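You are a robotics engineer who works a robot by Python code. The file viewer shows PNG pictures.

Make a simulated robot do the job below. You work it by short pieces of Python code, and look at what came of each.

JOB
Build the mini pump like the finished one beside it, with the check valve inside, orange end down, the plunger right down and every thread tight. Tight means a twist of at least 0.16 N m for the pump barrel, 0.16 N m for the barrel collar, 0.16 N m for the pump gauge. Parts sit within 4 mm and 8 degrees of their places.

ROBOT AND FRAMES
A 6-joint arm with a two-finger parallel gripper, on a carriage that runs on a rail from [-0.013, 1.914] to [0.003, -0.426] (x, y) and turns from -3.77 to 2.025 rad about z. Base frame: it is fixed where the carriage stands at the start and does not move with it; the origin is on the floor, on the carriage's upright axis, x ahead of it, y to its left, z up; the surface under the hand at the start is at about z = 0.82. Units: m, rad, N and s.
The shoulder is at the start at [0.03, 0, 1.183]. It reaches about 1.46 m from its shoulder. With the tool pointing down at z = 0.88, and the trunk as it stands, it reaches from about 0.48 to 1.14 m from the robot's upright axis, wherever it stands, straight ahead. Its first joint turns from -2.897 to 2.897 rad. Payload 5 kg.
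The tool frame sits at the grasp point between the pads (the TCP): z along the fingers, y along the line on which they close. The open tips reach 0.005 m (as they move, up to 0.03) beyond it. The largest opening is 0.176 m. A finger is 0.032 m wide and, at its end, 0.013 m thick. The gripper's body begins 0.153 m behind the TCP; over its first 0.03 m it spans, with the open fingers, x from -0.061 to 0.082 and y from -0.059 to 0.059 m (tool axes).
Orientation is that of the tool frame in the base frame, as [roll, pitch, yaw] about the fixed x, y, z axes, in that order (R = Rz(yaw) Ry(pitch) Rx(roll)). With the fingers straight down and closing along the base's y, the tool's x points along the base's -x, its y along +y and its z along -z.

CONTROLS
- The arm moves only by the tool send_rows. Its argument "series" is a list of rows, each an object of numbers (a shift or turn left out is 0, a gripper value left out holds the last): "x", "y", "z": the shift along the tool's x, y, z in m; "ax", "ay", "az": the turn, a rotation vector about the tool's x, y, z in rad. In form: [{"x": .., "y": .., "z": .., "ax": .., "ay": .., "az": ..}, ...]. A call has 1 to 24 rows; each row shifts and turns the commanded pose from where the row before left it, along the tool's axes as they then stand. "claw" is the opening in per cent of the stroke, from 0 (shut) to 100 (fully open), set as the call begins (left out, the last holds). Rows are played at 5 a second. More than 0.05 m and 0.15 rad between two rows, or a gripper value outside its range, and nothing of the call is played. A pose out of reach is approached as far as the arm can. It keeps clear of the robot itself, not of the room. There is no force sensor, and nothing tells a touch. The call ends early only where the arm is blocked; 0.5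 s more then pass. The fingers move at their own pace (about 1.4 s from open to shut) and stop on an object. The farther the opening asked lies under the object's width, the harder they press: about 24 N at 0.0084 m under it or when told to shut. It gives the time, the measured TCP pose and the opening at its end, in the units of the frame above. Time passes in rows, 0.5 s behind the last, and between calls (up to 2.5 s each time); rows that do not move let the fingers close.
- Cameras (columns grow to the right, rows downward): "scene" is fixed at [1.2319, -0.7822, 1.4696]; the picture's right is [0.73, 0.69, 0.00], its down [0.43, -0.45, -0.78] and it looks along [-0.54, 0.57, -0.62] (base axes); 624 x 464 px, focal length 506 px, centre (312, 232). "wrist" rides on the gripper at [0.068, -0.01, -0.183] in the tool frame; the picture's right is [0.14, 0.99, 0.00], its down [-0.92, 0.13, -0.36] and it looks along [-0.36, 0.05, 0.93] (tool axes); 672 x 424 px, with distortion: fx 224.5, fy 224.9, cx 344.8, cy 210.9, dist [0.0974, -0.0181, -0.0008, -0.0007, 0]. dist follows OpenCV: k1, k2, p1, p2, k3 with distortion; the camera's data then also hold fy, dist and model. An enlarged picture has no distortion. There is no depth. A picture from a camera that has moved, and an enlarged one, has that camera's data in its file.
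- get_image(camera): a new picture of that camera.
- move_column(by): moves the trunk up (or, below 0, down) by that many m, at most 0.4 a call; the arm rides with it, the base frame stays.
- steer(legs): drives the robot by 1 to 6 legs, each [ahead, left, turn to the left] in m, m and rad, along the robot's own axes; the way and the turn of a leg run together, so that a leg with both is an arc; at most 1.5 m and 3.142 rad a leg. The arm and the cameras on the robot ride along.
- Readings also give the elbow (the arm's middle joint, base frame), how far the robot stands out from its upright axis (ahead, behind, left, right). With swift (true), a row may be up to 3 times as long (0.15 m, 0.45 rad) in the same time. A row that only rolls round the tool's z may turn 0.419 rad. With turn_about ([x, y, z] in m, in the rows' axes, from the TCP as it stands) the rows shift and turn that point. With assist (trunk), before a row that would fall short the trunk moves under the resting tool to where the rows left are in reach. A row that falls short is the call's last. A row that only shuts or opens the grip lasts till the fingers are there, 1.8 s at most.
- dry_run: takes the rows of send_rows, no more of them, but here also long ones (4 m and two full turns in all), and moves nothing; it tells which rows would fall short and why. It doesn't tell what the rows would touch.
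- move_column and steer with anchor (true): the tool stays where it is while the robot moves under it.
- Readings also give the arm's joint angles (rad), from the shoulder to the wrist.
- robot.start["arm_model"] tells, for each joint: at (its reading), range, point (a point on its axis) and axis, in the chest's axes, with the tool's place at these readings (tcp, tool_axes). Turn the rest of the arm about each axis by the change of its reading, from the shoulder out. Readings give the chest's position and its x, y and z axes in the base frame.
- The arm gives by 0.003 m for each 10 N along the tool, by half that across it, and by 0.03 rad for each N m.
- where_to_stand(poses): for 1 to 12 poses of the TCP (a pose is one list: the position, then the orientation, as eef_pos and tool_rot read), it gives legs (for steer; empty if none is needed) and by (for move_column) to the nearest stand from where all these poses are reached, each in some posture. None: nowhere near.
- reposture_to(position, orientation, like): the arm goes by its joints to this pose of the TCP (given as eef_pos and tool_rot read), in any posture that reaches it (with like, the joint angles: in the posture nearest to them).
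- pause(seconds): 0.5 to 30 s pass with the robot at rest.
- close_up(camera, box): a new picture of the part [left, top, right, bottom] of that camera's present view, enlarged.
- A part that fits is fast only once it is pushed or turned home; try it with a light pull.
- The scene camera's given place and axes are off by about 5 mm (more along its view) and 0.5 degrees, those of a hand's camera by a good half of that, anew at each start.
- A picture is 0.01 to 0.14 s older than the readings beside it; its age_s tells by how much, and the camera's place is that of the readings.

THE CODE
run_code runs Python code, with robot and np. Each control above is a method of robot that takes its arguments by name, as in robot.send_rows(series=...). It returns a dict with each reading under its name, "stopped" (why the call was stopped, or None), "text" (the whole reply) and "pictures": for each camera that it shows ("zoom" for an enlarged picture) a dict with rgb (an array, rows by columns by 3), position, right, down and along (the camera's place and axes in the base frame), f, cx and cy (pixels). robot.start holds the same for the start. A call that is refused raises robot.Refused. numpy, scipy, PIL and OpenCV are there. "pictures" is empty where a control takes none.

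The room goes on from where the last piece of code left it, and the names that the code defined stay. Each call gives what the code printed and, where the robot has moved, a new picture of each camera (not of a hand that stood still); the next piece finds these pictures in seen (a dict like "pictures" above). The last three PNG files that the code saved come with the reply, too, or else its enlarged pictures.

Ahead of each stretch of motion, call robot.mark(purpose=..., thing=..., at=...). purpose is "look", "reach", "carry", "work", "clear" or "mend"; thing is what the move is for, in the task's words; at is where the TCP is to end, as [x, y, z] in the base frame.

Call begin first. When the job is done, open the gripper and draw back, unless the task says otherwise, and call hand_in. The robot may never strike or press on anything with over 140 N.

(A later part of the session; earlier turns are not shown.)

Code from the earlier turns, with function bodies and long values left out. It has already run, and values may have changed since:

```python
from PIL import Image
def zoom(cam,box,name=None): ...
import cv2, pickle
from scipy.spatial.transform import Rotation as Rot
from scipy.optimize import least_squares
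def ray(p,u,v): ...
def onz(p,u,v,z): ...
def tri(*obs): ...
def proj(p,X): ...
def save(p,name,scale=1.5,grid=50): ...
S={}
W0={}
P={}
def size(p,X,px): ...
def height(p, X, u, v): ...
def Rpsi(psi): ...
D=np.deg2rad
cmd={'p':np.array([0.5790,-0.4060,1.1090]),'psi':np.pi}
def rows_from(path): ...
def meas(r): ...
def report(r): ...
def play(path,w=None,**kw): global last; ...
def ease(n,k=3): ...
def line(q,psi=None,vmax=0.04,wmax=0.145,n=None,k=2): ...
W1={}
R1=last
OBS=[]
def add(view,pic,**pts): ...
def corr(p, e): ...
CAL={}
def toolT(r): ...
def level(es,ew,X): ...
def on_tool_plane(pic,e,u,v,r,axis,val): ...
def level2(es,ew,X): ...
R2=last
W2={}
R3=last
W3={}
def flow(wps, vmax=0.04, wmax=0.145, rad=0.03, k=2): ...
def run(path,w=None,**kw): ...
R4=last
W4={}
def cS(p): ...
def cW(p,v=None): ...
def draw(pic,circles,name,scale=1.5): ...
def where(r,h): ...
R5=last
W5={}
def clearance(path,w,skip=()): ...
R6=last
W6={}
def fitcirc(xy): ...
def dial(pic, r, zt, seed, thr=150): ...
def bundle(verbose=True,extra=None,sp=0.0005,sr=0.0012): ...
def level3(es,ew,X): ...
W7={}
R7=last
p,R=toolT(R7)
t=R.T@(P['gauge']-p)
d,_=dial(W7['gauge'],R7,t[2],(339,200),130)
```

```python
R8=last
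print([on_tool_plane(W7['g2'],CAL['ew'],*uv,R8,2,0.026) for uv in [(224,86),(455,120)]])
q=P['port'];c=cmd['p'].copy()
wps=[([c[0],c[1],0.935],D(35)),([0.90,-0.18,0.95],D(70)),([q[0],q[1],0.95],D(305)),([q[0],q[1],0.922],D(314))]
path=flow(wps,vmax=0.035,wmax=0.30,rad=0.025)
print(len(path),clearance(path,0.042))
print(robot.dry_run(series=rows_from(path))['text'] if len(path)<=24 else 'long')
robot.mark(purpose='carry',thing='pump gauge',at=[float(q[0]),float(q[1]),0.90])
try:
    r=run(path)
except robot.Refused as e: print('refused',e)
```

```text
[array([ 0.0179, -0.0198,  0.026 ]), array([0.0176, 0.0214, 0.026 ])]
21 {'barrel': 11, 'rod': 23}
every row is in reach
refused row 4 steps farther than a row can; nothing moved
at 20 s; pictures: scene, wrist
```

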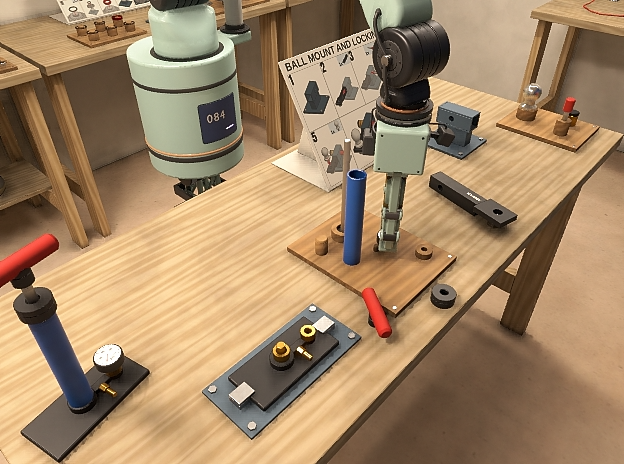

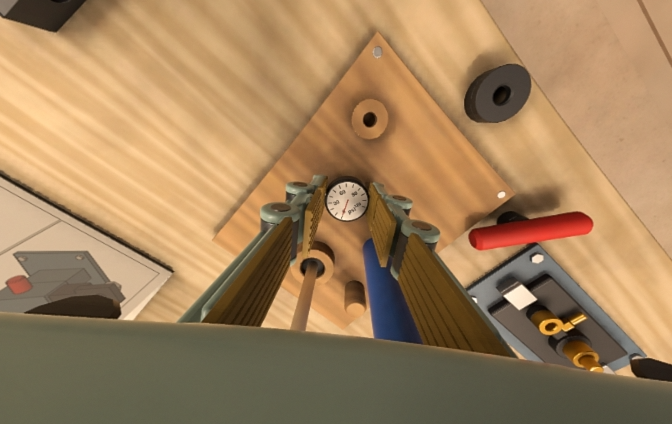

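```python
r=run(path,swift=True)
R9=last;W9={}
W9['gauge']=zoom('wrist',[285,160,411,239],'a.png')
S['t9']=zoom('scene',[255,280,359,357],'b.png')
print(dial(W9['gauge'],R9,0.0113,(339,200),130))
```

```text
t 25.1 pos [ 0.8628 -0.4016  0.9237] err mm [-1.  -0.4  1.7] psi 313.71 lag -0.0051 tilt [ 0.0044 -0.0069] w 0.0417 j7 -2.779 stop None
(array([ 0.0004, -0.0008,  0.0183]), np.float64(0.0001649583319927421))
at 25 s; pictures: scene, wrist, a.png, b.png
```

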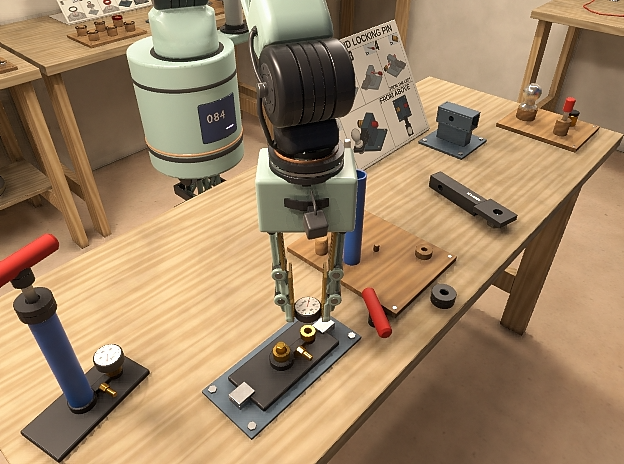

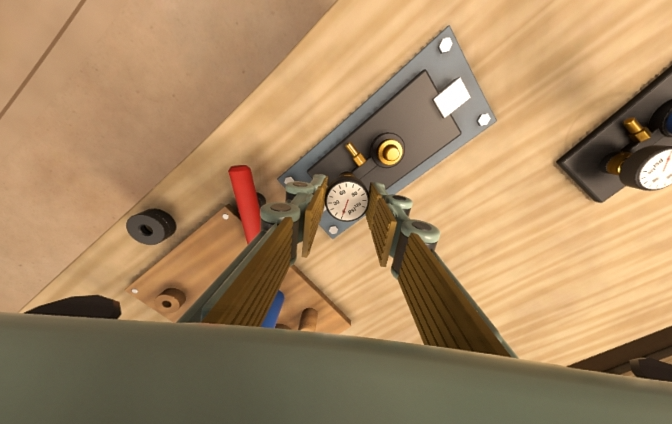

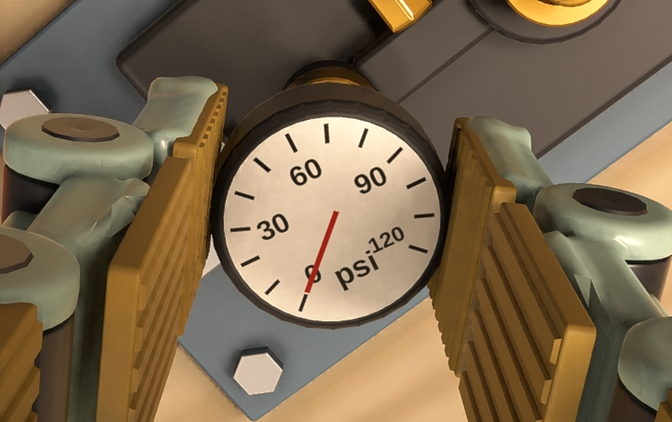

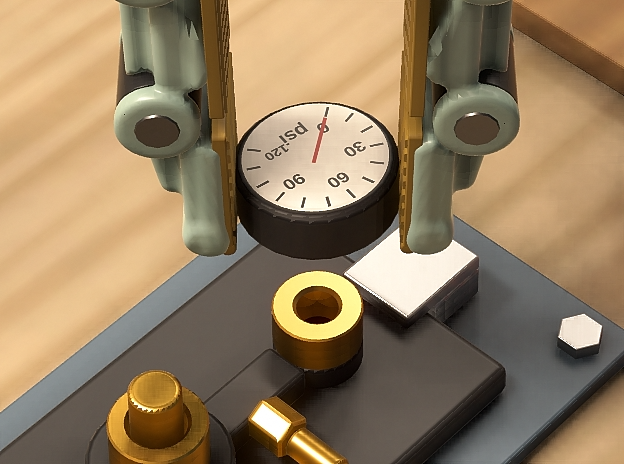

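```python
r=robot.get_image(camera='wrist');print({k:v for k,v in r.items() if k not in('pictures','text')})
def mount(r,pic):
    p,R=toolT(r);Rm=np.array([pic['right'],pic['down'],pic['along']]).T
    return R.T@(pic['position']-p),Rot.from_matrix(R.T@Rm).as_rotvec()
print(mount(robot.start,robot.start['pictures']['wrist']))
for rr,pic in ((R1,W1['tips']),(R2,W2['valve']),(R3,W3['valve']),(R4,W4['valve']),(R5,W5['valve']),(R6,W6['gauge']),(R8,W7['g2']),(R9,W9['gauge'])):
    print(mount(rr,pic), mount(rr,rr['pictures']['wrist']) if 'wrist' in rr['pictures'] else None)
print(r['pictures']['wrist']['position'],W9['gauge']['position'],seen['wrist']['position'])
```

```text
{'stopped': None, 'taken': ''}
(array([ 0.0688, -0.0087, -0.1838]), array([-0.3053, -0.2672,  1.4138]))
(array([ 0.0682, -0.0093, -0.1833]), array([-0.3041, -0.2666,  1.416 ])) None
(array([ 0.0675, -0.0098, -0.1823]), array([-0.3062, -0.2636,  1.4133])) None
(array([ 0.0678, -0.0094, -0.1841]), array([-0.3056, -0.2628,  1.4137])) None
(array([ 0.0678, -0.0092, -0.1841]), array([-0.3051, -0.2672,  1.4162])) None
(array([ 0.0672, -0.0083, -0.1831]), array([-0.3081, -0.2664,  1.4117])) None
(array([ 0.0682, -0.0108, -0.1836]), array([-0.3048, -0.2632,  1.4147])) None
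(array([ 0.0687, -0.009 , -0.1833]), array([-0.3042, -0.2613,  1.4157])) None
(array([ 0.069 , -0.0107, -0.1832]), array([-0.3035, -0.2654,  1.4145])) None
[ 0.9174 -0.4428  1.1074] [ 0.9174 -0.4428  1.1074] [ 0.9174 -0.4428  1.1074]
at 25 s; pictures: none, as the robot has not moved
```

```python
W9['a']=zoom('wrist',[350,25,510,180],'a.png');W9['b']=zoom('wrist',[115,195,255,315],'b.png')
Mt=np.array([0.0681,-0.0094,-0.1834]);MR=Rot.from_rotvec([-0.3052,-0.2650,1.4145]).as_matrix()
def camR(pic):
    U,_,Vt=np.linalg.svd(np.array([pic['right'],pic['down'],pic['along']]).T);return U@Vt
def toolavg(r,pic):
    p,R=toolT(r);R2=camR(pic)@MR.T;p2=pic['position']-R2@Mt
    return (p+p2)/2,Rot.from_matrix([R,R2]).mean().as_matrix()
VIEW={'W0':toolavg(robot.start,W0['base']),'W1':toolavg(R1,W1['tips']),'W2':toolavg(R2,W2['valve']),'W3':toolavg(R3,W3['valve']),'W4':toolavg(R4,W4['valve']),'W5':toolavg(R5,W5['valve']),'W6':toolavg(R6,W6['gauge']),'W9':toolavg(R9,W9['gauge'])}
```

```text
at 25 s; pictures: a.png, b.png
```

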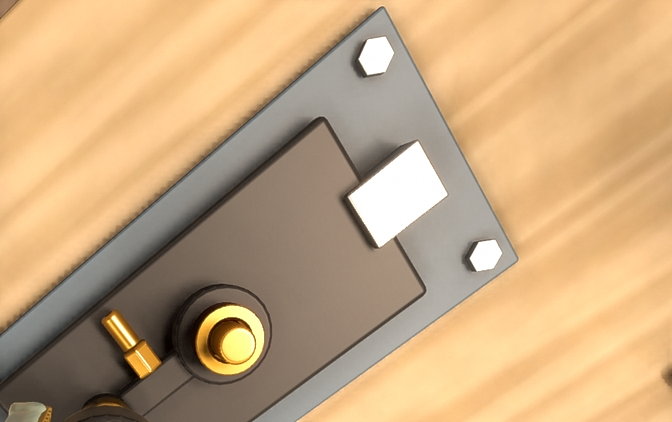

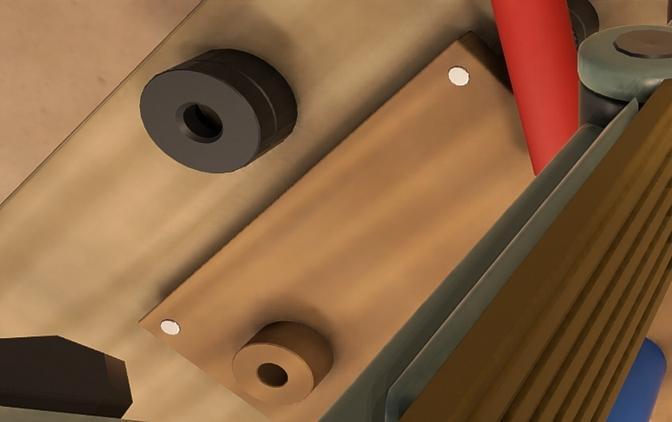

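```python
add('W9',W9['a'],boltB=(376.5,55),boltA=(486,255.5),spigot=(230,339))
add('W9',W9['b'],collar=(199.5,122),screw=(458.5,76),screw2=(170,327.5),ring=(272,374.5))
add('W9',W9['gauge'],boltC=(258.5,374),gheld=(331,219.5))
add('S',S['t9'],gheld=(316,157))
def wcam(pic,T=None,ew=None):
    # wrist picture with the fitted mount; T = tool pose (None: tool frame)
    ew=CAL['ew'] if ew is None else ew
    p,R=(np.zeros(3),np.eye(3)) if T is None else T
    q=dict(pic);q['position']=p+R@(Mt+MR@ew[:3]);q['right'],q['down'],q['along']=(R@MR@Rot.from_rotvec(ew[3:]).as_matrix()).T
    return q
def bump(T,e): return T[0]+e[:3],Rot.from_rotvec(e[3:]).as_matrix()@T[1]
TV={}
def bundle(verbose=True,sp=0.0004,sr=0.0014):
    names=sorted({o[0] for o in OBS if sum(1 for q in OBS if q[0]==o[0])>1})
    views=sorted({o[1] for o in OBS if o[1]!='S'})
    ob=[o for o in OBS if o[0] in names]
    X0=[P[n] if n in P else tri(*[(o[2],o[3],o[4]) for o in ob if o[0]==n])[0] for n in names]
    nv=len(views)
    def un(x): return x[:6],x[6:12],x[12:12+6*nv].reshape(nv,6),x[12+6*nv:].reshape(-1,3)
    def res(x):
        es,ew,ev,X=un(x);r=[];cache={};T={v:bump(VIEW[v],e) for v,e in zip(views,ev)}
        for n,v,p,u,w in ob:
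            if id(p) not in cache: cache[id(p)]=corr(p,es) if v=='S' else wcam(p,T[v],ew)
            r+=list((proj(cache[id(p)],X[names.index(n)])-[u,w])/0.7)
        r+=list(es/[.004,.004,.007,.007,.007,.007])+list(ew/[.0025,.0025,.0035,.004,.004,.004])
        r+=list((ev/[sp,sp,sp,sr,sr,sr]).ravel())
        Xd=dict(zip(names,X));r+=level(es,ew,Xd)
        t=T['W1'][1].T@(Xd['tipLp']-T['W1'][0]);r+=[(t[2]-0.026)/0.0005,(t[0]-0.016)/0.001]
        return np.array(r)
    sol=least_squares(res,np.r_[CAL['es'],CAL['ew'],np.zeros(6*nv),np.ravel(X0)],x_scale=0.001,loss='soft_l1',f_scale=2,max_nfev=15)
    es,ew,ev,X=un(sol.x);C=np.linalg.inv(sol.jac.T@sol.jac);sd=np.sqrt(np.diag(C))
    CAL.update(es=es,ew=ew,ev=dict(zip(views,ev)))
    for v,e in zip(views,ev): TV[v]=bump(VIEW[v],e)
    for i,n in enumerate(names): P[n]=X[i]
    if verbose:
        print('es',es*1000,'\new',ew*1000,'sd',sd[6:12]*1000)
        for v in views: print(v,np.round(CAL['ev'][v]*1000,1))
        for i,n in enumerate(names): print(n,X[i],'sd',np.round(sd[12+6*nv+3*i:][:3]*1000,1))
        rr=sol.fun[:2*len(ob)].reshape(-1,2)*0.7
        print('rms',np.sqrt((rr**2).mean()),[(o[0],o[1],np.round(e,1)) for o,e in zip(ob,rr) if np.abs(e).max()>1.5])
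bundle()
def intool(v,X): return TV[v][1].T@(X-TV[v][0])
print('gauge in tool',intool('W9',P['gheld']),'valve in tool',intool('W4',P['vheld']))
print('port in tool',intool('W9',P['port']),TV['W9'])
print([onz(wcam(W1['tips']),*uv,0.026) for uv in [(234,99),(449,131),(419,312),(214,285)]])
```

```text
es [-0.4754 -2.3266  3.177   3.5618  2.5953  3.9992] 
ew [-1.3879  1.7439  1.1161 -6.2521 -2.2968 -3.0136] sd [0.3353 0.4198 0.7328 1.0474 0.9014 1.2956]
W0 [-0.  -0.2 -0.1 -0.8  0.3 -0.1]
W1 [ 0.3  0.2  0.9 -2.8  0.2  1.4]
W2 [ 0.9 -0.1 -0.9  0.2 -0.4 -0.3]
W4 [-0.1 -0.3  0.5  1.3 -0.2 -0.1]
W5 [-0.4  0.3  0.1  0.2  0.2  0.2]
W6 [-0.4 -0.3 -0.4  0.7  0.2 -0.3]
W9 [ 0.1  0.5 -0.5  0.3 -0.7 -0.5]
barrel [ 0.7903 -0.2044  1.0219] sd [0.3 0.3 0.8]
boltA [ 0.8219 -0.5605  0.8304] sd [0.3 0.4 0.8]
boltB [ 0.9079 -0.5599  0.8304] sd [0.4 0.4 0.8]
boltC [ 0.8202 -0.3445  0.8305] sd [0.2 0.3 0.8]
boltD [ 0.9061 -0.3438  0.8305] sd [0.2 0.3 0.8]
collar [ 0.968  -0.1676  0.8414] sd [0.4 0.4 0.8]
gauge [ 0.8167 -0.1296  0.8658] sd [0.4 0.4 0.8]
gheld [ 0.8628 -0.4006  0.911 ] sd [0.4 0.4 1. ]
port [ 0.8636 -0.4015  0.8565] sd [0.2 0.2 0.8]
ring [ 0.8813 -0.0994  0.8466] sd [0.4 0.4 0.8]
rod [ 0.7316 -0.1605  1.0471] sd [0.4 0.4 0.8]
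screw [ 0.9224 -0.2491  0.8331] sd [0.3 0.3 0.8]
screw2 [ 0.9211 -0.0692  0.8332] sd [0.4 0.4 0.8]
spigot [ 0.8642 -0.4595  0.8626] sd [0.3 0.3 0.8]
tipLp [ 0.865  -0.2029  1.013 ] sd [0.3 0.3 0.7]
valve [ 0.8807 -0.2247  0.8586] sd [0.3 0.3 0.8]
vheld [ 0.865  -0.4602  0.8992] sd [0.3 0.3 0.8]
rms 0.4054061498619419 [('port', 'W4', array([0.1, 1.8])), ('spigot', 'W9', array([-0.2,  1.7]))]
gauge in tool [-0.0011  0.0005  0.012 ] valve in tool [-0.0009  0.0002  0.0142]
port in tool [-0.0003  0.0006  0.0665] (array([ 0.8639, -0.4009,  0.923 ]), array([[ 0.6905, -0.7233,  0.0058],
       [-0.7233, -0.6905, -0.0063],
       [ 0.0086,  0.0002, -1.    ]]))
[array([ 0.0162, -0.0173,  0.026 ]), array([0.0159, 0.0172, 0.026 ]), array([-0.0154,  0.0177,  0.026 ]), array([-0.0155, -0.0169,  0.026 ])]
at 25 s; pictures: none, as the robot has not moved
```

```python
W9['ref']=zoom('wrist',[550,95,672,210],'a.png')
# finished pump from the scene picture
tz=0.8305-0.004-0.006
for uv in [(41,402),(116,455),(296,279)]: print(onz(cS(S['ref3']),*uv,0.829))
for uv in [(127,262),(243,362),(489,141),(374,62)]: print('own',onz(cS(S['fix']),*uv,0.835))
print('boss top own',height(cS(S['base']),P['spigot'],190,277))
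```

```text
[ 0.6859 -0.7818  0.829 ]
[ 0.7598 -0.7637  0.829 ]
[ 0.7259 -0.6057  0.829 ]
own [ 0.8276 -0.5348  0.835 ]
own [ 0.9034 -0.5332  0.835 ]
own [ 0.9019 -0.37    0.835 ]
own [ 0.8258 -0.3714  0.835 ]
boss top own 0.8484927945974036
at 25 s; pictures: a.png
```

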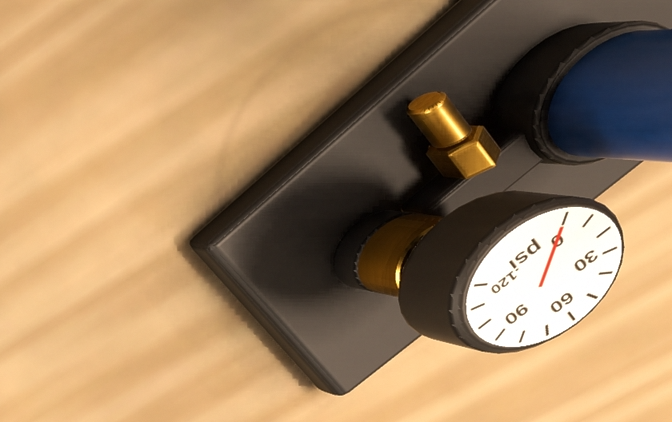

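```python
wr=wcam(W9['ref'],TV['W9'])
print('needle tail',tri((wr,541.5,286),(cS(S['ref2']),350.5,97)))
print('nipple',tri((wr,427,102),(cS(S['ref2']),390,306)))
print('own nipple',tri((wcam(W9['a'],TV['W9']),110,317),(cS(S['base']),369,292)))
print('own needle tail',tri((wcam(W9['gauge'],TV['W9']),336,211.5),(cS(S['t9']),314.5,162)))
a=onz(cS(S['ref3']),41,402,0.829);b=onz(cS(S['ref3']),116,455,0.829);c3=onz(cS(S['ref3']),296,279,0.829)
ex=(b-a)/np.linalg.norm(b-a);ey=(c3-b)/np.linalg.norm(c3-b)
print('ref long axis deg',np.rad2deg(np.arctan2(ey[1],ey[0])))
rc=(a+c3)/2+ey*(P['spigot'][1]+0.4524);print('ref barrel axis',rc)
print('collar top',height(cS(S['ref1']),rc,141,309),'hub bottom',height(cS(S['ref1']),rc,104,232), 'boss',height(cS(S['ref2']),rc,217,326))
print(onz(cS(S['ref1']),141,309,height(cS(S['ref1']),rc,141,309)))
```

```text
needle tail (array([ 0.6917, -0.6436,  0.8749]), array([0.0002, 0.0002]))
nipple (array([ 0.7323, -0.6643,  0.8378]), array([0., 0.]))
own nipple (array([ 0.8968, -0.4291,  0.8426]), array([0.0003, 0.0003]))
own needle tail (array([ 0.8636, -0.4022,  0.9108]), array([0.0001, 0.0001]))
ref long axis deg 102.1131490479569
ref barrel axis [ 0.7074 -0.7007  0.829 ]
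collar top 1.0422229076521674 hub bottom 1.0707554714724732 boss 0.8427880933838022
[ 0.7072 -0.7015  1.0422]
at 25 s; pictures: none, as the robot has not moved
```

```python
def rest(r=None):
    r=last if r is None else r
    pic=robot.get_image(camera='wrist')['pictures']['wrist']
    return toolavg(r,pic)
def sdial(z=None,box=[255,280,359,357],name=None,thr=135):
    pic=zoom('scene',box,name);cp=cS(pic)
    T=rest();X=T[0]+T[1]@hg
    u=proj(cp,X)
    m=(pic['rgb'].min(2)>thr).astype(np.uint8)
    m=cv2.morphologyEx(m,cv2.MORPH_CLOSE,np.ones((3,3),np.uint8))
    cs,_=cv2.findContours(m,cv2.RETR_EXTERNAL,cv2.CHAIN_APPROX_NONE)
    c=max([c for c in cs if cv2.pointPolygonTest(c,(float(u[0]),float(u[1])),False)>=0],key=cv2.contourArea)[:,0]
    xy=np.array([onz(cp,a,b,X[2])[:2] for a,b in c])
    return X,fitcirc(xy)
hg=intool('W9',P['gheld'])
r=play(line([0.8644,-0.4019,0.9035],vmax=0.01))
T=rest();tip=T[0]+T[1]@(hg+[0,0,0.034]);print('tip',tip,'port',P['port'])
print(sdial(name='a.png'))
```

```text
t 26.0 pos [ 0.8637 -0.4034  0.9055] err mm [-0.7 -1.5  2. ] psi 314.05 lag 0.0009 tilt [ 0.001  -0.0018] w 0.0417 j7 -2.787 stop None
tip [ 0.8628 -0.4029  0.8586] port [ 0.8636 -0.4015  0.8565]
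(array([ 0.8627, -0.4028,  0.8926]), (array([ 0.863 , -0.4023,  0.0187]), np.float64(0.0005406554481091272)))
at 26 s; pictures: scene, wrist, a.png
```

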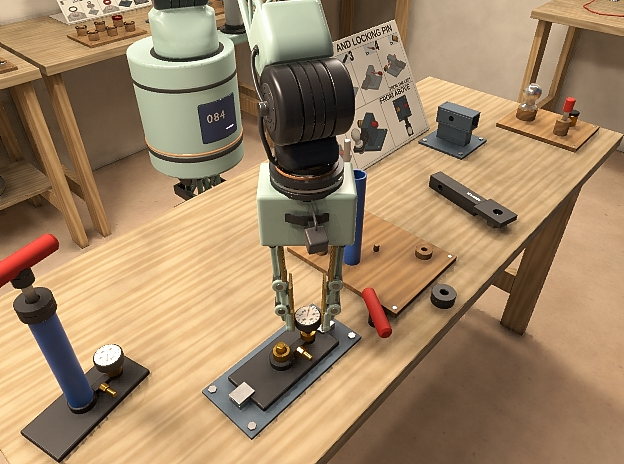

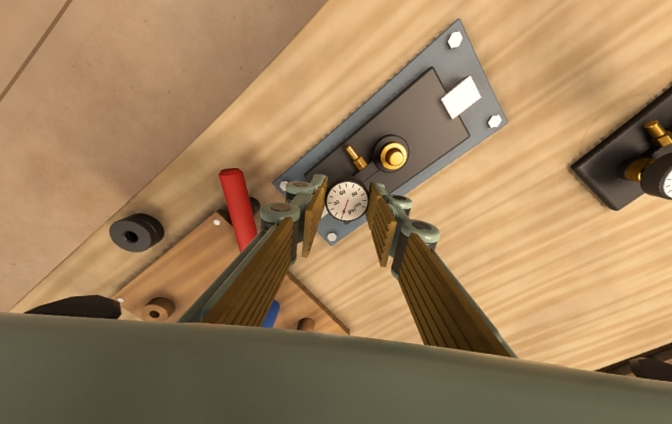

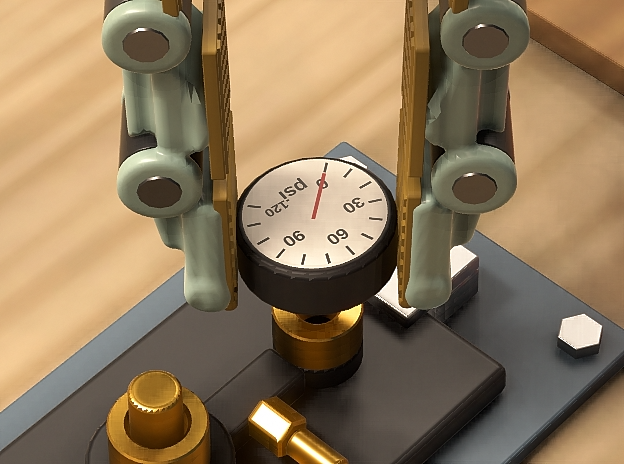

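```python
c=cmd['p']+[0.0007,0.0011,0]
r=play([(c+[0,0,-0.001],cmd['psi']),(c+[0,0,-0.004],cmd['psi']),(c+[0,0,-0.0075],cmd['psi'])])
T=rest();tip=T[0]+T[1]@(hg+[0,0,0.034]);print('tcp',T[0],'cmd',cmd['p'],'tip',tip,'port',P['port'])
print(sdial(name='a.png'))
w=zoom('wrist',[285,160,411,239],'b.png')
```

```text
t 27.0 pos [ 0.8633 -0.4031  0.8965] err mm [-1.8 -2.3  0.5] psi 314.05 lag 0.0009 tilt [-0.0011 -0.0011] w 0.0417 j7 -2.784 stop None
tcp [ 0.8638 -0.4029  0.8965] cmd [ 0.8651 -0.4008  0.896 ] tip [ 0.8626 -0.4026  0.8505] port [ 0.8636 -0.4015  0.8565]
(array([ 0.8627, -0.4025,  0.8845]), (array([ 0.8608, -0.4001,  0.0187]), np.float64(0.0003132426722768783)))
at 27 s; pictures: scene, wrist, a.png, b.png
```

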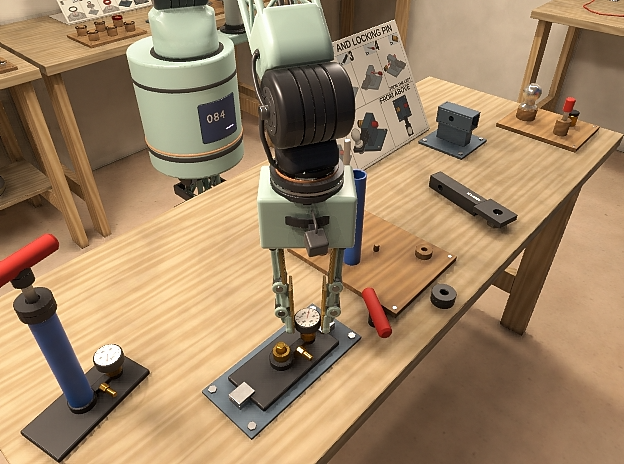

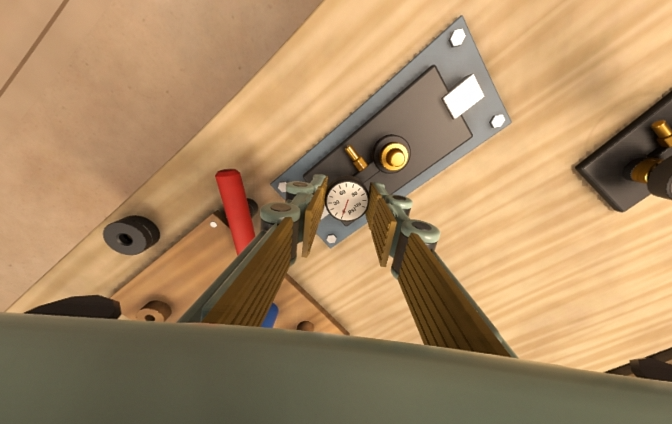

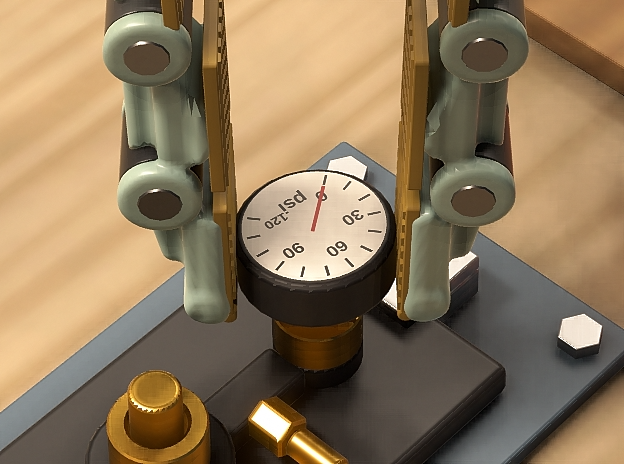

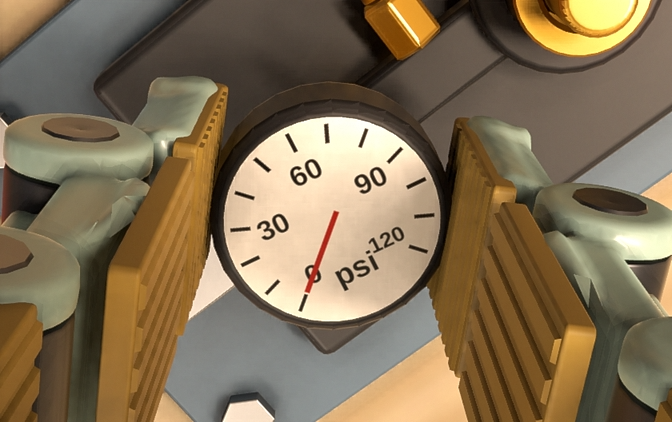

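```python
def fullpx(T,X):
    q=wcam(robot.start['pictures']['wrist'],T);d=X-q['position'];c=np.array([d@q['right'],d@q['down'],d@q['along']])
    K=np.array([[q['f'],0,q['cx']],[0,q['fy'],q['cy']],[0,0,1]])
    return cv2.projectPoints(c[None],np.zeros(3),np.zeros(3),K,np.array(q['dist']))[0][0,0],c[2]
def findblob(T,n,rad):
    u,dep=fullpx(T,P[n])
    if dep<0 or not(12<u[0]<660 and 12<u[1]<315): return None
    l=int(np.clip(u[0]-56,0,560));t=int(np.clip(u[1]-35,0,353))
    pic=zoom('wrist',[l,t,l+112,t+71]);q=wcam(pic,T)
    # top view of the patch
    s=0.0001;N=161;gx,gy=np.meshgrid(np.arange(N)-80,np.arange(N)-80)
    X=P[n]+np.stack([gx*s,gy*s,0*gx],-1);d=X-q['position'];z=d@q['along']
    mu=(q['cx']+q['f']*(d@q['right'])/z).astype(np.float32);mv=(q['cy']+q['f']*(d@q['down'])/z).astype(np.float32)
    im=cv2.remap(pic['rgb'],mu,mv,cv2.INTER_LINEAR)
    col=np.median(im[72:89,72:89].reshape(-1,3),0)
    m=(np.abs(im.astype(float)-col).max(2)<max(22,0.16*col.max())).astype(np.uint8)
    m=cv2.morphologyEx(m,cv2.MORPH_OPEN,np.ones((5,5),np.uint8))
    nn,lab,st,cen=cv2.connectedComponentsWithStats(m);k=lab[80,80]
    if k==0: return None
    rr=np.sqrt(st[k,4]/np.pi)*s;ok=abs(rr-rad)<0.0006 and abs(st[k,2]-st[k,3])<18
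    vis=im.copy();vis[(lab==k)&(cv2.erode((lab==k).astype(np.uint8),np.ones((3,3)))==0)]=(0,255,0) if ok else (255,0,0)
    return dict(ok=ok,r=rr,pic=pic,uv=proj(q,P[n]+np.r_[(cen[k]-80)*s,0]),vis=vis,n=n)
def locate(extra=(),show=None,T0=None):
    T0=rest() if T0 is None else T0;fs=[findblob(T0,n,0.0049 if n[0]=='b' else 0.0033) for n in ('boltA','boltB','boltC','boltD','screw','screw2')]
    fs=[f for f in fs if f]
    if show and fs: Image.fromarray(np.hstack([f['vis'] for f in fs])).save(show);print([(f['n'],round(f['r']*1000,2)) for f in fs])
    fs=[f for f in fs if f['ok']]
    def res(e):
        T=bump(T0,e);r=list(e/[.0006,.0006,.0006,.0014,.0014,.0014])
        for f in fs: r+=list((proj(wcam(f['pic'],T),P[f['n']])-f['uv'])/0.9)
        for pic,u,v,h in extra: r+=list((proj(cS(pic),T[0]+T[1]@h)-[u,v])/0.9)
        return np.array(r)
    so=least_squares(res,np.zeros(6),x_scale=0.001,loss='soft_l1',f_scale=2)
    T=bump(T0,so.x);print('located',T[0],'shift',np.round(so.x*1000,1),'n',len(fs),'res',np.round(so.fun[6:],1))
    return T
T=locate(show='a.png')
print('dial',T[0]+T[1]@hg)
sp=zoom('scene',[255,280,359,357])
T=locate(extra=[(sp,314,225.5,hg)]);print('dial',T[0]+T[1]@hg,'tip',T[0]+T[1]@(hg+[0,0,.034]))
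```

```text
[('boltA', np.float64(5.5)), ('boltB', np.float64(5.54)), ('boltC', np.float64(5.62)), ('boltD', np.float64(4.94)), ('screw', np.float64(3.49)), ('screw2', np.float64(7.89))]
located [ 0.8639 -0.4028  0.8976] shift [ 0.   0.1  1.1  0.9 -0.3 -2.2] n 2 res [ 2.6  0.9 -3.2 -0.7]
dial [ 0.8627 -0.4024  0.8856]
located [ 0.864  -0.4025  0.8982] shift [ 0.1  0.3  1.7 -0.7  0.1 -2.9] n 2 res [ 4.2  0.2 -1.2 -1.1 -1.4  2.1]
dial [ 0.8628 -0.4022  0.8861] tip [ 0.8627 -0.4023  0.8521]
at 27 s; pictures: a.png
```

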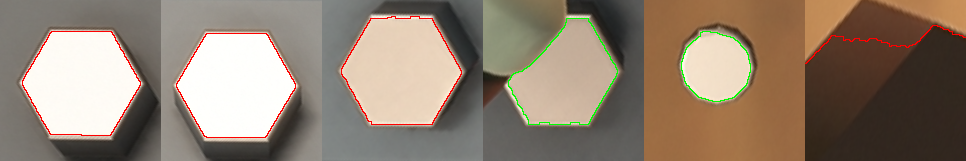

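```python
def locate(extra=(),show=None,T0=None,quiet=False):
    T0=rest() if T0 is None else T0;fs=[findblob(T0,n,0.0056 if n[0]=='b' else 0.0036) for n in ('boltA','boltB','boltC','boltD','screw','screw2')]
    fs=[f for f in fs if f]
    if show and fs: Image.fromarray(np.hstack([f['vis'] for f in fs])).save(show);print([(f['n'],round(f['r']*1000,2)) for f in fs])
    fs=[f for f in fs if f['ok'] and abs(f['r']-(0.0056 if f['n'][0]=='b' else 0.0036))<0.0003]
    def res(e):
        T=bump(T0,e);r=list(e/[.0006,.0006,.0006,.0014,.0014,.0014])
        for f in fs: r+=list((proj(wcam(f['pic'],T),P[f['n']])-f['uv'])/0.9)
        for pic,u,v,h in extra: r+=list((proj(cS(pic),T[0]+T[1]@h)-[u,v])/0.9)
        return np.array(r)
    so=least_squares(res,np.zeros(6),x_scale=0.001,loss='soft_l1',f_scale=2)
    T=bump(T0,so.x)
    if not quiet: print('located',T[0],'tilt',T[1][:2,2],'shift',np.round(so.x*1000,1),'n',len(fs),'res',np.round(so.fun[6:],1))
    return T
T=locate();print('dial',T[0]+T[1]@hg)
T=locate(extra=[(sp,314,225.5,hg)]);print('dial',T[0]+T[1]@hg,'tip',T[0]+T[1]@(hg+[0,0,.034]))
```

```text
located [ 0.8645 -0.4026  0.8979] tilt [-0.0019 -0.0021] shift [ 0.6  0.3  1.4 -0.1 -0.4 -0.8] n 4 res [-0.3  0.7  0.2 -0.8 -0.   0.4 -0.2 -0.1]
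dial [ 0.8633 -0.4022  0.8859]
located [ 0.8644 -0.4024  0.898 ] tilt [-0.0014 -0.0026] shift [ 0.6  0.4  1.5 -0.7 -0.9 -0.6] n 4 res [-0.6  0.5  0.1 -0.7  0.2 -0.1  0.  -0.8  0.3  3.4]
dial [ 0.8633 -0.4021  0.886 ] tip [ 0.8632 -0.4022  0.852 ]
at 27 s; pictures: 124_zoom.png, 125_zoom.png, 126_zoom.png
```

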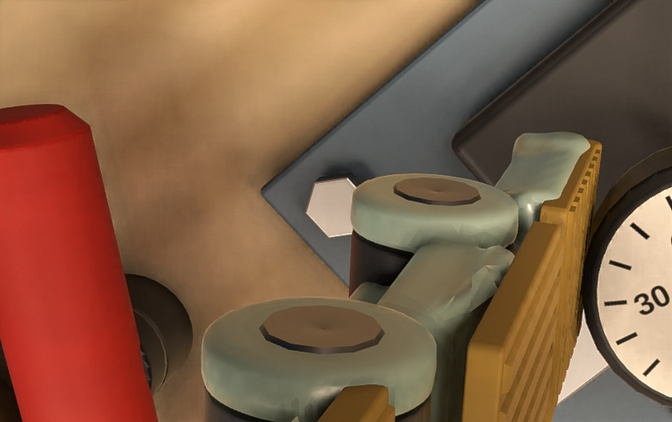

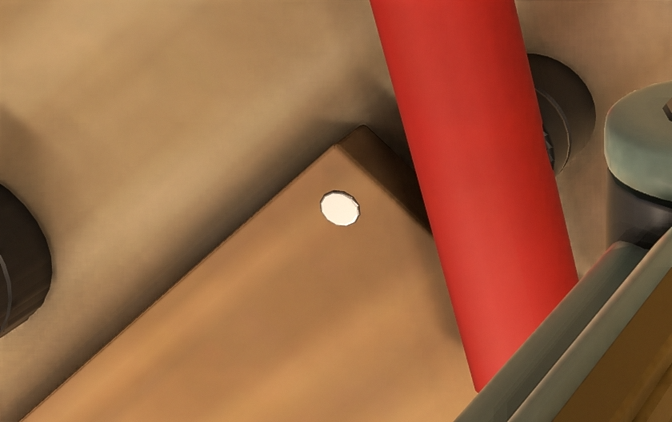

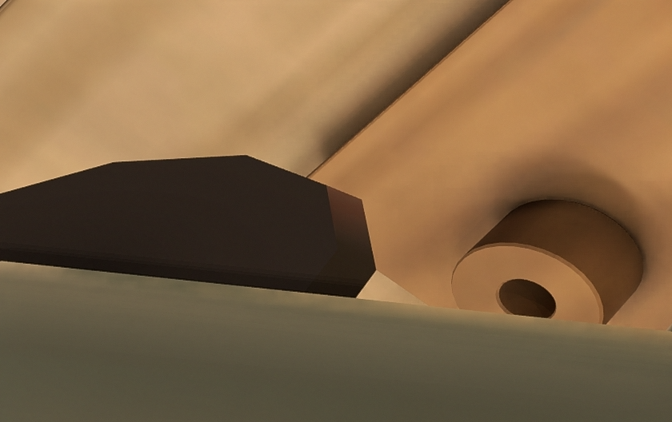

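```python
def screwpath(axis,h,psi1,z0,z1,bias=(0.0007,0.0008),wmax=0.40,k=1):
    a0=cmd['psi'];n=1
    while np.max(np.diff(np.r_[0,ease(n,k)]))*abs(psi1-a0)>wmax: n+=1
    out=[]
    for s in ease(n,k):
        a=a0+(psi1-a0)*s;xy=np.array(axis[:2])-(Rpsi(a)@np.r_[h[:2],0])[:2]+bias
        out.append((np.r_[xy,z0+(z1-z0)*s],a))
    return out
robot.mark(purpose='work',thing='pump gauge',at=[0.864,-0.402,0.892])
r=play(screwpath(P['port'],hg,D(-6),0.8945,0.8925),swift=True)
T=locate()
w=zoom('wrist',[285,160,411,239],'b.png');sp=zoom('scene',[255,280,359,357],'a.png')
```

```text
t 31.1 pos [ 0.863  -0.4019  0.8937] err mm [-2.4 -1.6  1.2] psi -6.19 lag -0.0033 tilt [ 0.0045 -0.0051] w 0.0417 j7 2.803 stop None
located [ 0.8643 -0.4015  0.8935] tilt [ 0.0052 -0.003 ] shift [ 0.3  0.1 -0.8  0.5  0.3  6.4] n 4 res [ 0.6 -0.2 -0.7 -0.8 -0.1  1.2  0.2 -0.3]
at 31 s; pictures: scene, wrist, b.png, a.png
```

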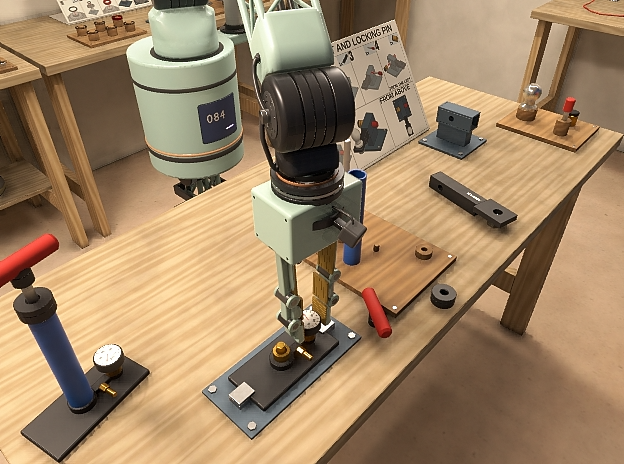

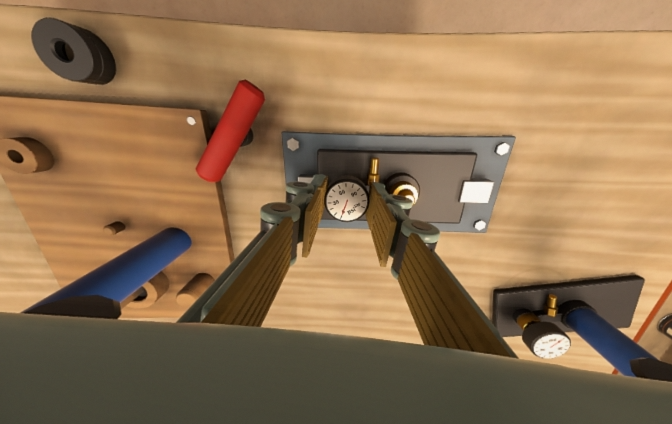

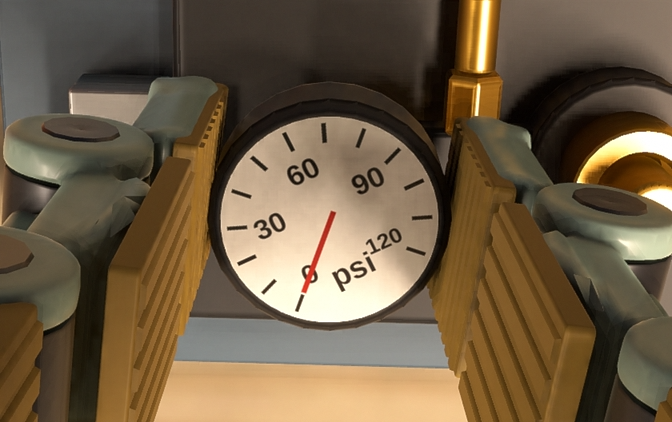

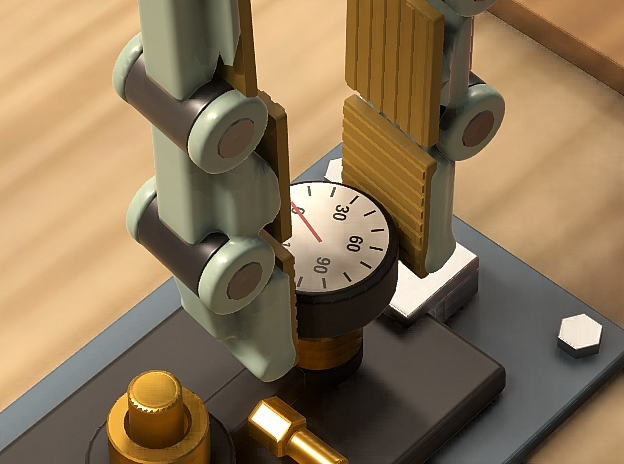

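```python
print('needle tail',tri((wcam(w,T),333.5,212),(cS(sp),320,241)))
print('dial on port axis',height(cS(sp),P['port'],316,236.5))
wrf=zoom('wrist',[490,270,660,385],'a.png');T10=T
```

```text
needle tail (array([ 0.8653, -0.4022,  0.883 ]), array([0., 0.]))
dial on port axis 0.8827889474988759
at 31 s; pictures: a.png
```

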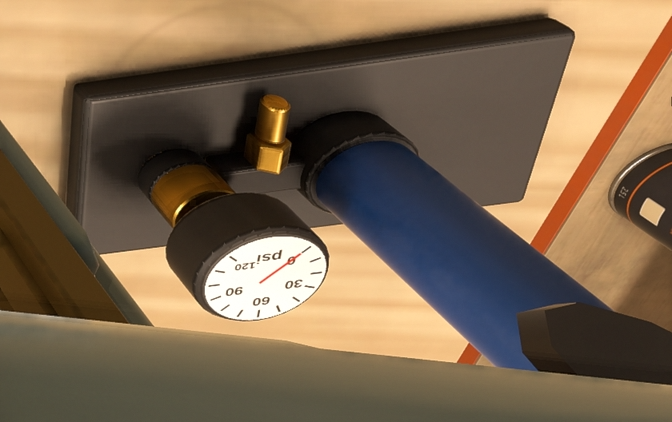

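```python
def hold(n=1): return [(cmd['p'].copy(),cmd['psi'])]*n
def needle(pic,cam,z):
    im=pic['rgb'].astype(int);m=(im[...,0]>130)&(im[...,0]-im[...,1]>70)&(abs(im[...,1]-im[...,2])<25)
    nn,lab,st,cen=cv2.connectedComponentsWithStats(m.astype(np.uint8))
    v,u=np.nonzero(m);xy=np.array([onz(cam,a,b,z)[:2] for a,b in zip(u,v)])
    return xy
def needle_deg(pic,cam,c):
    xy=needle(pic,cam,c[2]);xy=xy[np.linalg.norm(xy-c[:2],axis=1)<0.017]
    mu=xy.mean(0);d=np.linalg.svd(xy-mu)[2][0];d*=np.sign(d@(mu-c[:2]))
    return np.rad2deg(np.arctan2(d[1],d[0]))
print('own',needle_deg(w,wcam(w,T),np.r_[P['port'][:2],0.883]),'ref',needle_deg(S['ref2'],cS(S['ref2']),np.array([0.693,-0.644,0.8749]))-12.1+0.6)
z0=np.zeros(3)
r=play(hold()+screwpath(P['port'],z0,D(254),0.893,0.893),w=0.055,swift=True)
r=play(hold(),w=0.032)
T=locate(quiet=True);w=zoom('wrist',[285,160,411,239]);n0=needle_deg(w,wcam(w,T),np.r_[P['port'][:2],0.883]);print('needle',n0,T[0])
r=play(screwpath(P['port'],z0,D(24),0.8925,0.8902,k=2),swift=True)
T=locate()
w=zoom('wrist',[285,160,411,239],'b.png');sp=zoom('scene',[255,280,359,357],'a.png')
print('needle',needle_deg(w,wcam(w,T),np.r_[P['port'][:2],0.881]),'expected without slip',(n0-230+180)%360-180)
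```

```text
own 163.01738046242204 ref -43.934431343696545
t 35.1 pos [ 0.8632 -0.4014  0.8945] err mm [-1.1 -0.7  1.5] psi 254.29 lag 0.0050 tilt [-0.0013  0.0014] w 0.055 j7 -1.745 stop None
t 35.9 pos [ 0.8631 -0.4     0.8951] err mm [-1.2  0.7  2.1] psi 254.29 lag 0.0050 tilt [-0.0003  0.0011] w 0.0417 j7 -1.745 stop None
needle 162.8043161125307 [ 0.8639 -0.4004  0.8941]
t 39.3 pos [ 0.8627 -0.4024  0.8932] err mm [-1.6 -1.7  3. ] psi 23.61 lag -0.0069 tilt [-0.0076 -0.0051] w 0.0417 j7 2.29 stop None
located [ 0.8627 -0.402   0.8935] tilt [-0.0078 -0.0044] shift [-0.2  0.3  0.   1.2 -0.   6.6] n 3 res [ 0.2 -1.1  0.2  1.  -0.5 -0.1]
needle -67.49454631061833 expected without slip -67.1956838874693
at 39 s; pictures: scene, wrist, b.png, a.png
```

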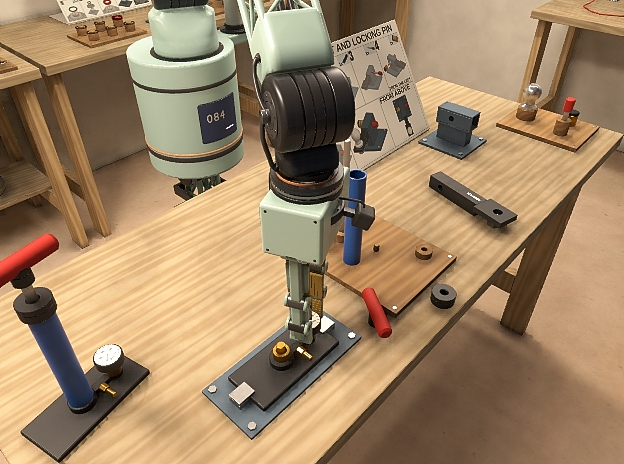

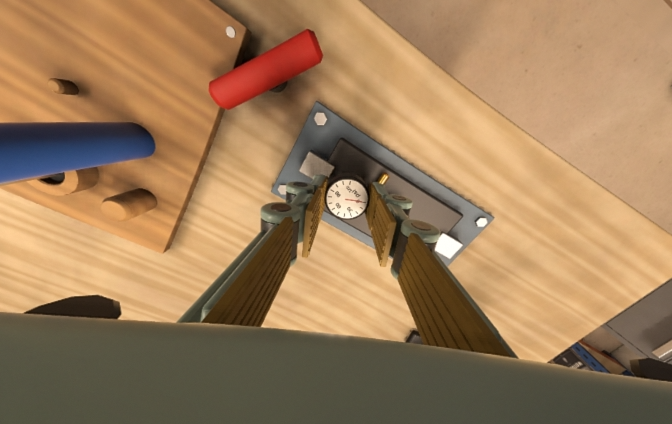

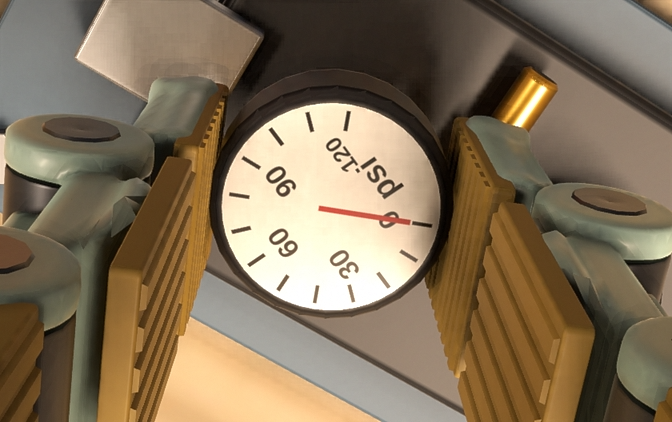

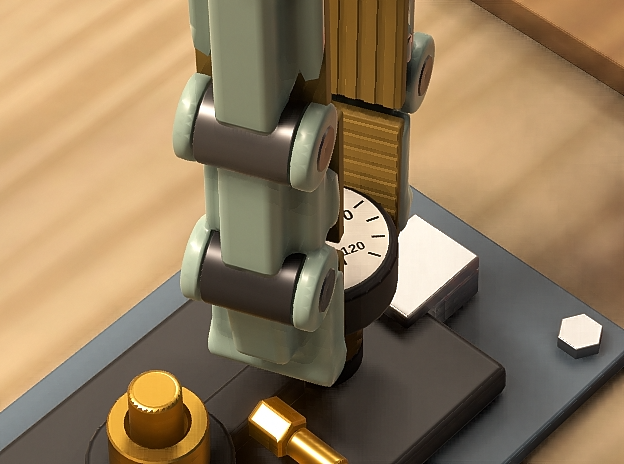

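```python
def edgefit(pic,cam,c0,rad,angs,fix=None,span=0.0015,sign=0,ch=None,name=None,free=(0,1,2)):
    # fit a horizontal circle (centre, radius) to the strongest edges near it
    im=cv2.GaussianBlur(pic['rgb'].astype(np.float32),(0,0),0.8);x=np.r_[c0,rad].astype(float);free=list(free)
    from scipy.ndimage import map_coordinates
    for it in range(2):
        pts=[]
        for a in np.deg2rad(angs):
            t=np.linspace(-span,span,61);uv=np.array([proj(cam,x[:3]+(x[3]+k)*np.array([np.cos(a),np.sin(a),0])) for k in t])
            if uv.min()<1 or uv[:,0].max()>im.shape[1]-2 or uv[:,1].max()>im.shape[0]-2: continue
            pr=np.stack([map_coordinates(im[...,c],[uv[:,1],uv[:,0]],order=1) for c in range(3)],1)
            g=np.gradient(pr,axis=0);g=np.linalg.norm(g,axis=1) if sign==0 else sign*(g.sum(1) if ch is None else g@np.array(ch))
            pts.append(uv[np.argmax(g)])
        def res(y):
            z=x.copy();z[free]=y
            return [np.linalg.norm(onz(cam,u,v,z[2])[:2]-z[:2])-z[3] for u,v in pts]
        so=least_squares(res,x[free],loss='cauchy',f_scale=0.00015,x_scale=0.001);x[free]=so.x;span*=0.6
    if name:
        v=pic['rgb'].copy()
        for u in pts: cv2.circle(v,(int(round(u[0])),int(round(u[1]))),1,(0,255,0),-1)
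        Image.fromarray(v).save(name)
    return x,round(float(np.median(np.abs(so.fun)))*1000,2)
print(edgefit(sp,cS(sp),np.r_[P['port'][:2],0.881],0.0184,np.arange(-20,110,4),sign=-1,free=(2,3),name='a.png'))
print(edgefit(w,wcam(w,T),np.r_[P['port'][:2],0.881],0.0184,np.arange(0,360,6),sign=-1,free=(0,1,2),name='b.png'))
```

```text
(array([ 0.8636, -0.4015,  0.8824,  0.0184]), 0.04)
(array([ 0.8642, -0.4013,  0.8842,  0.0184]), 0.03)
at 39 s; pictures: a.png, b.png
```

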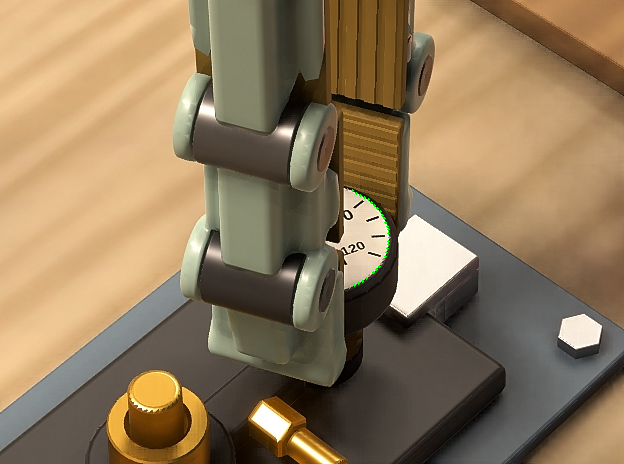

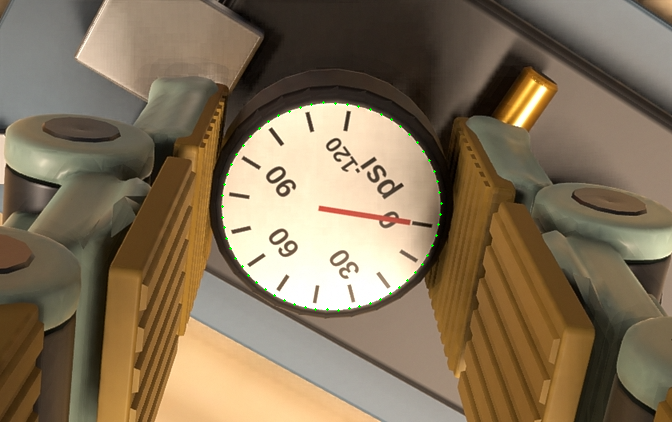

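```python
r=play(hold()+screwpath(P['port'],z0,D(314),0.8915,0.8915),w=0.055,swift=True)
T=locate();w=zoom('wrist',[285,160,411,239]);sp=zoom('scene',[255,280,359,357])
def dial3(w,sp,T,z=0.882,names=(None,None)):
    c=np.r_[P['port'][:2],z]
    a,_=edgefit(w,wcam(w,T),c,0.0183,np.arange(0,360,6),sign=-1,free=(0,1,3),name=names[0],span=0.002)
    b,_=edgefit(sp,cS(sp),c,0.0183,np.arange(0,360,6),sign=-1,free=(0,1,3),name=names[1],span=0.002)
    X=tri((wcam(w,T),*proj(wcam(w,T),a[:3])),(cS(sp),*proj(cS(sp),b[:3])))
    print('dial',X,'r',a[3],b[3],'on axis',height(cS(sp),P['port'],*proj(cS(sp),b[:3])))
    return X[0]
X=dial3(w,sp,T,names=('b.png','a.png'));print('needle',needle_deg(w,wcam(w,T),X))
```

```text
t 43.7 pos [ 0.8644 -0.401   0.8933] err mm [ 0.1 -0.3  1.8] psi 314.34 lag 0.0059 tilt [-0.0033 -0.0018] w 0.0549 j7 -2.789 stop None
located [ 0.8646 -0.4009  0.8928] tilt [-0.0024 -0.0019] shift [  0.4   0.4   0.3   0.   -0.3 -11.8] n 4 res [-0.2  0.8  0.2 -0.2  0.2  0.1 -0.5 -0.6]
dial (array([ 0.8638, -0.4019,  0.8828]), array([0., 0.])) r 0.018549871781525864 0.018558425581439865 on axis 0.8824053776747095
needle -67.60202207621674
at 44 s; pictures: scene, wrist, b.png, a.png
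```

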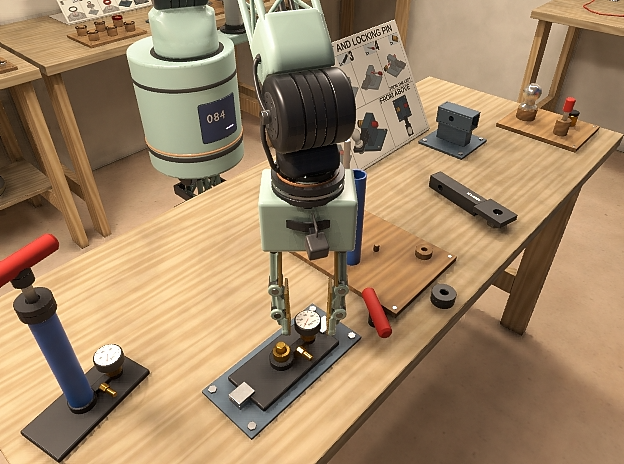

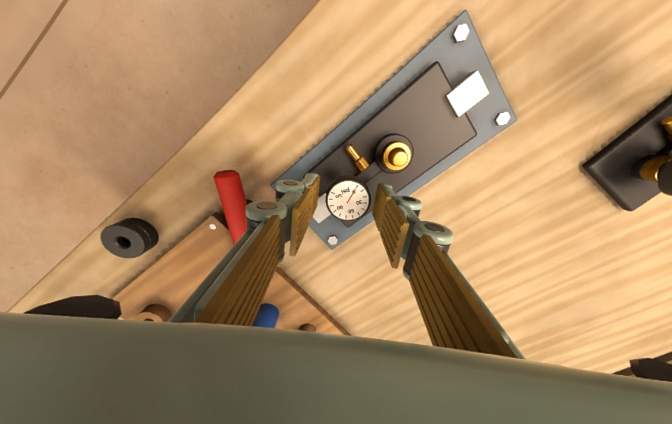

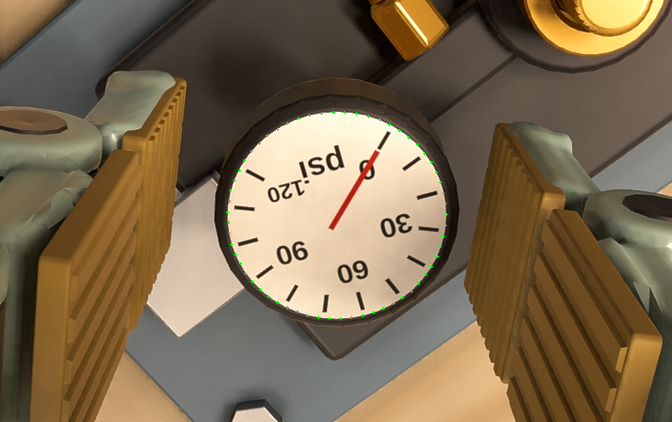

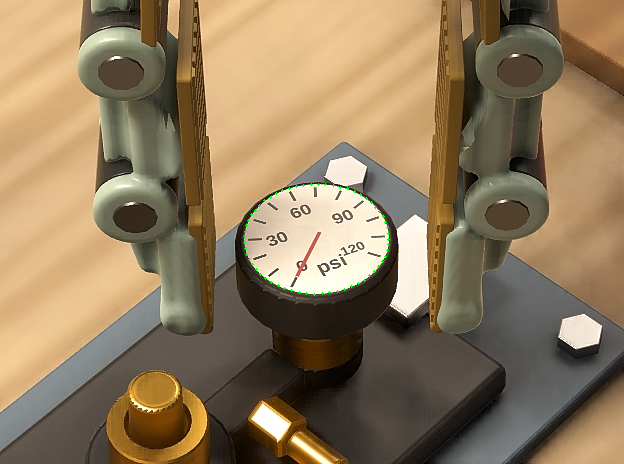

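```python
import os,glob
fs=sorted(glob.glob('*zoom*.png'));print(fs[-60:],os.listdir('.')[:10])
ims=[]
for f in fs:
    im=Image.open(f)
    if im.size==(624,464) and int(f[:3])>100: ims.append(f);print(f,im.info if len(ims)==1 else '')
```

```text
[] ['now.json', '.link', '.new', 'a.png', '.mark', 'c.png', '.shown', 'printed.txt', 'pics', 'b.png']
at 44 s; pictures: none, as the robot has not moved
```

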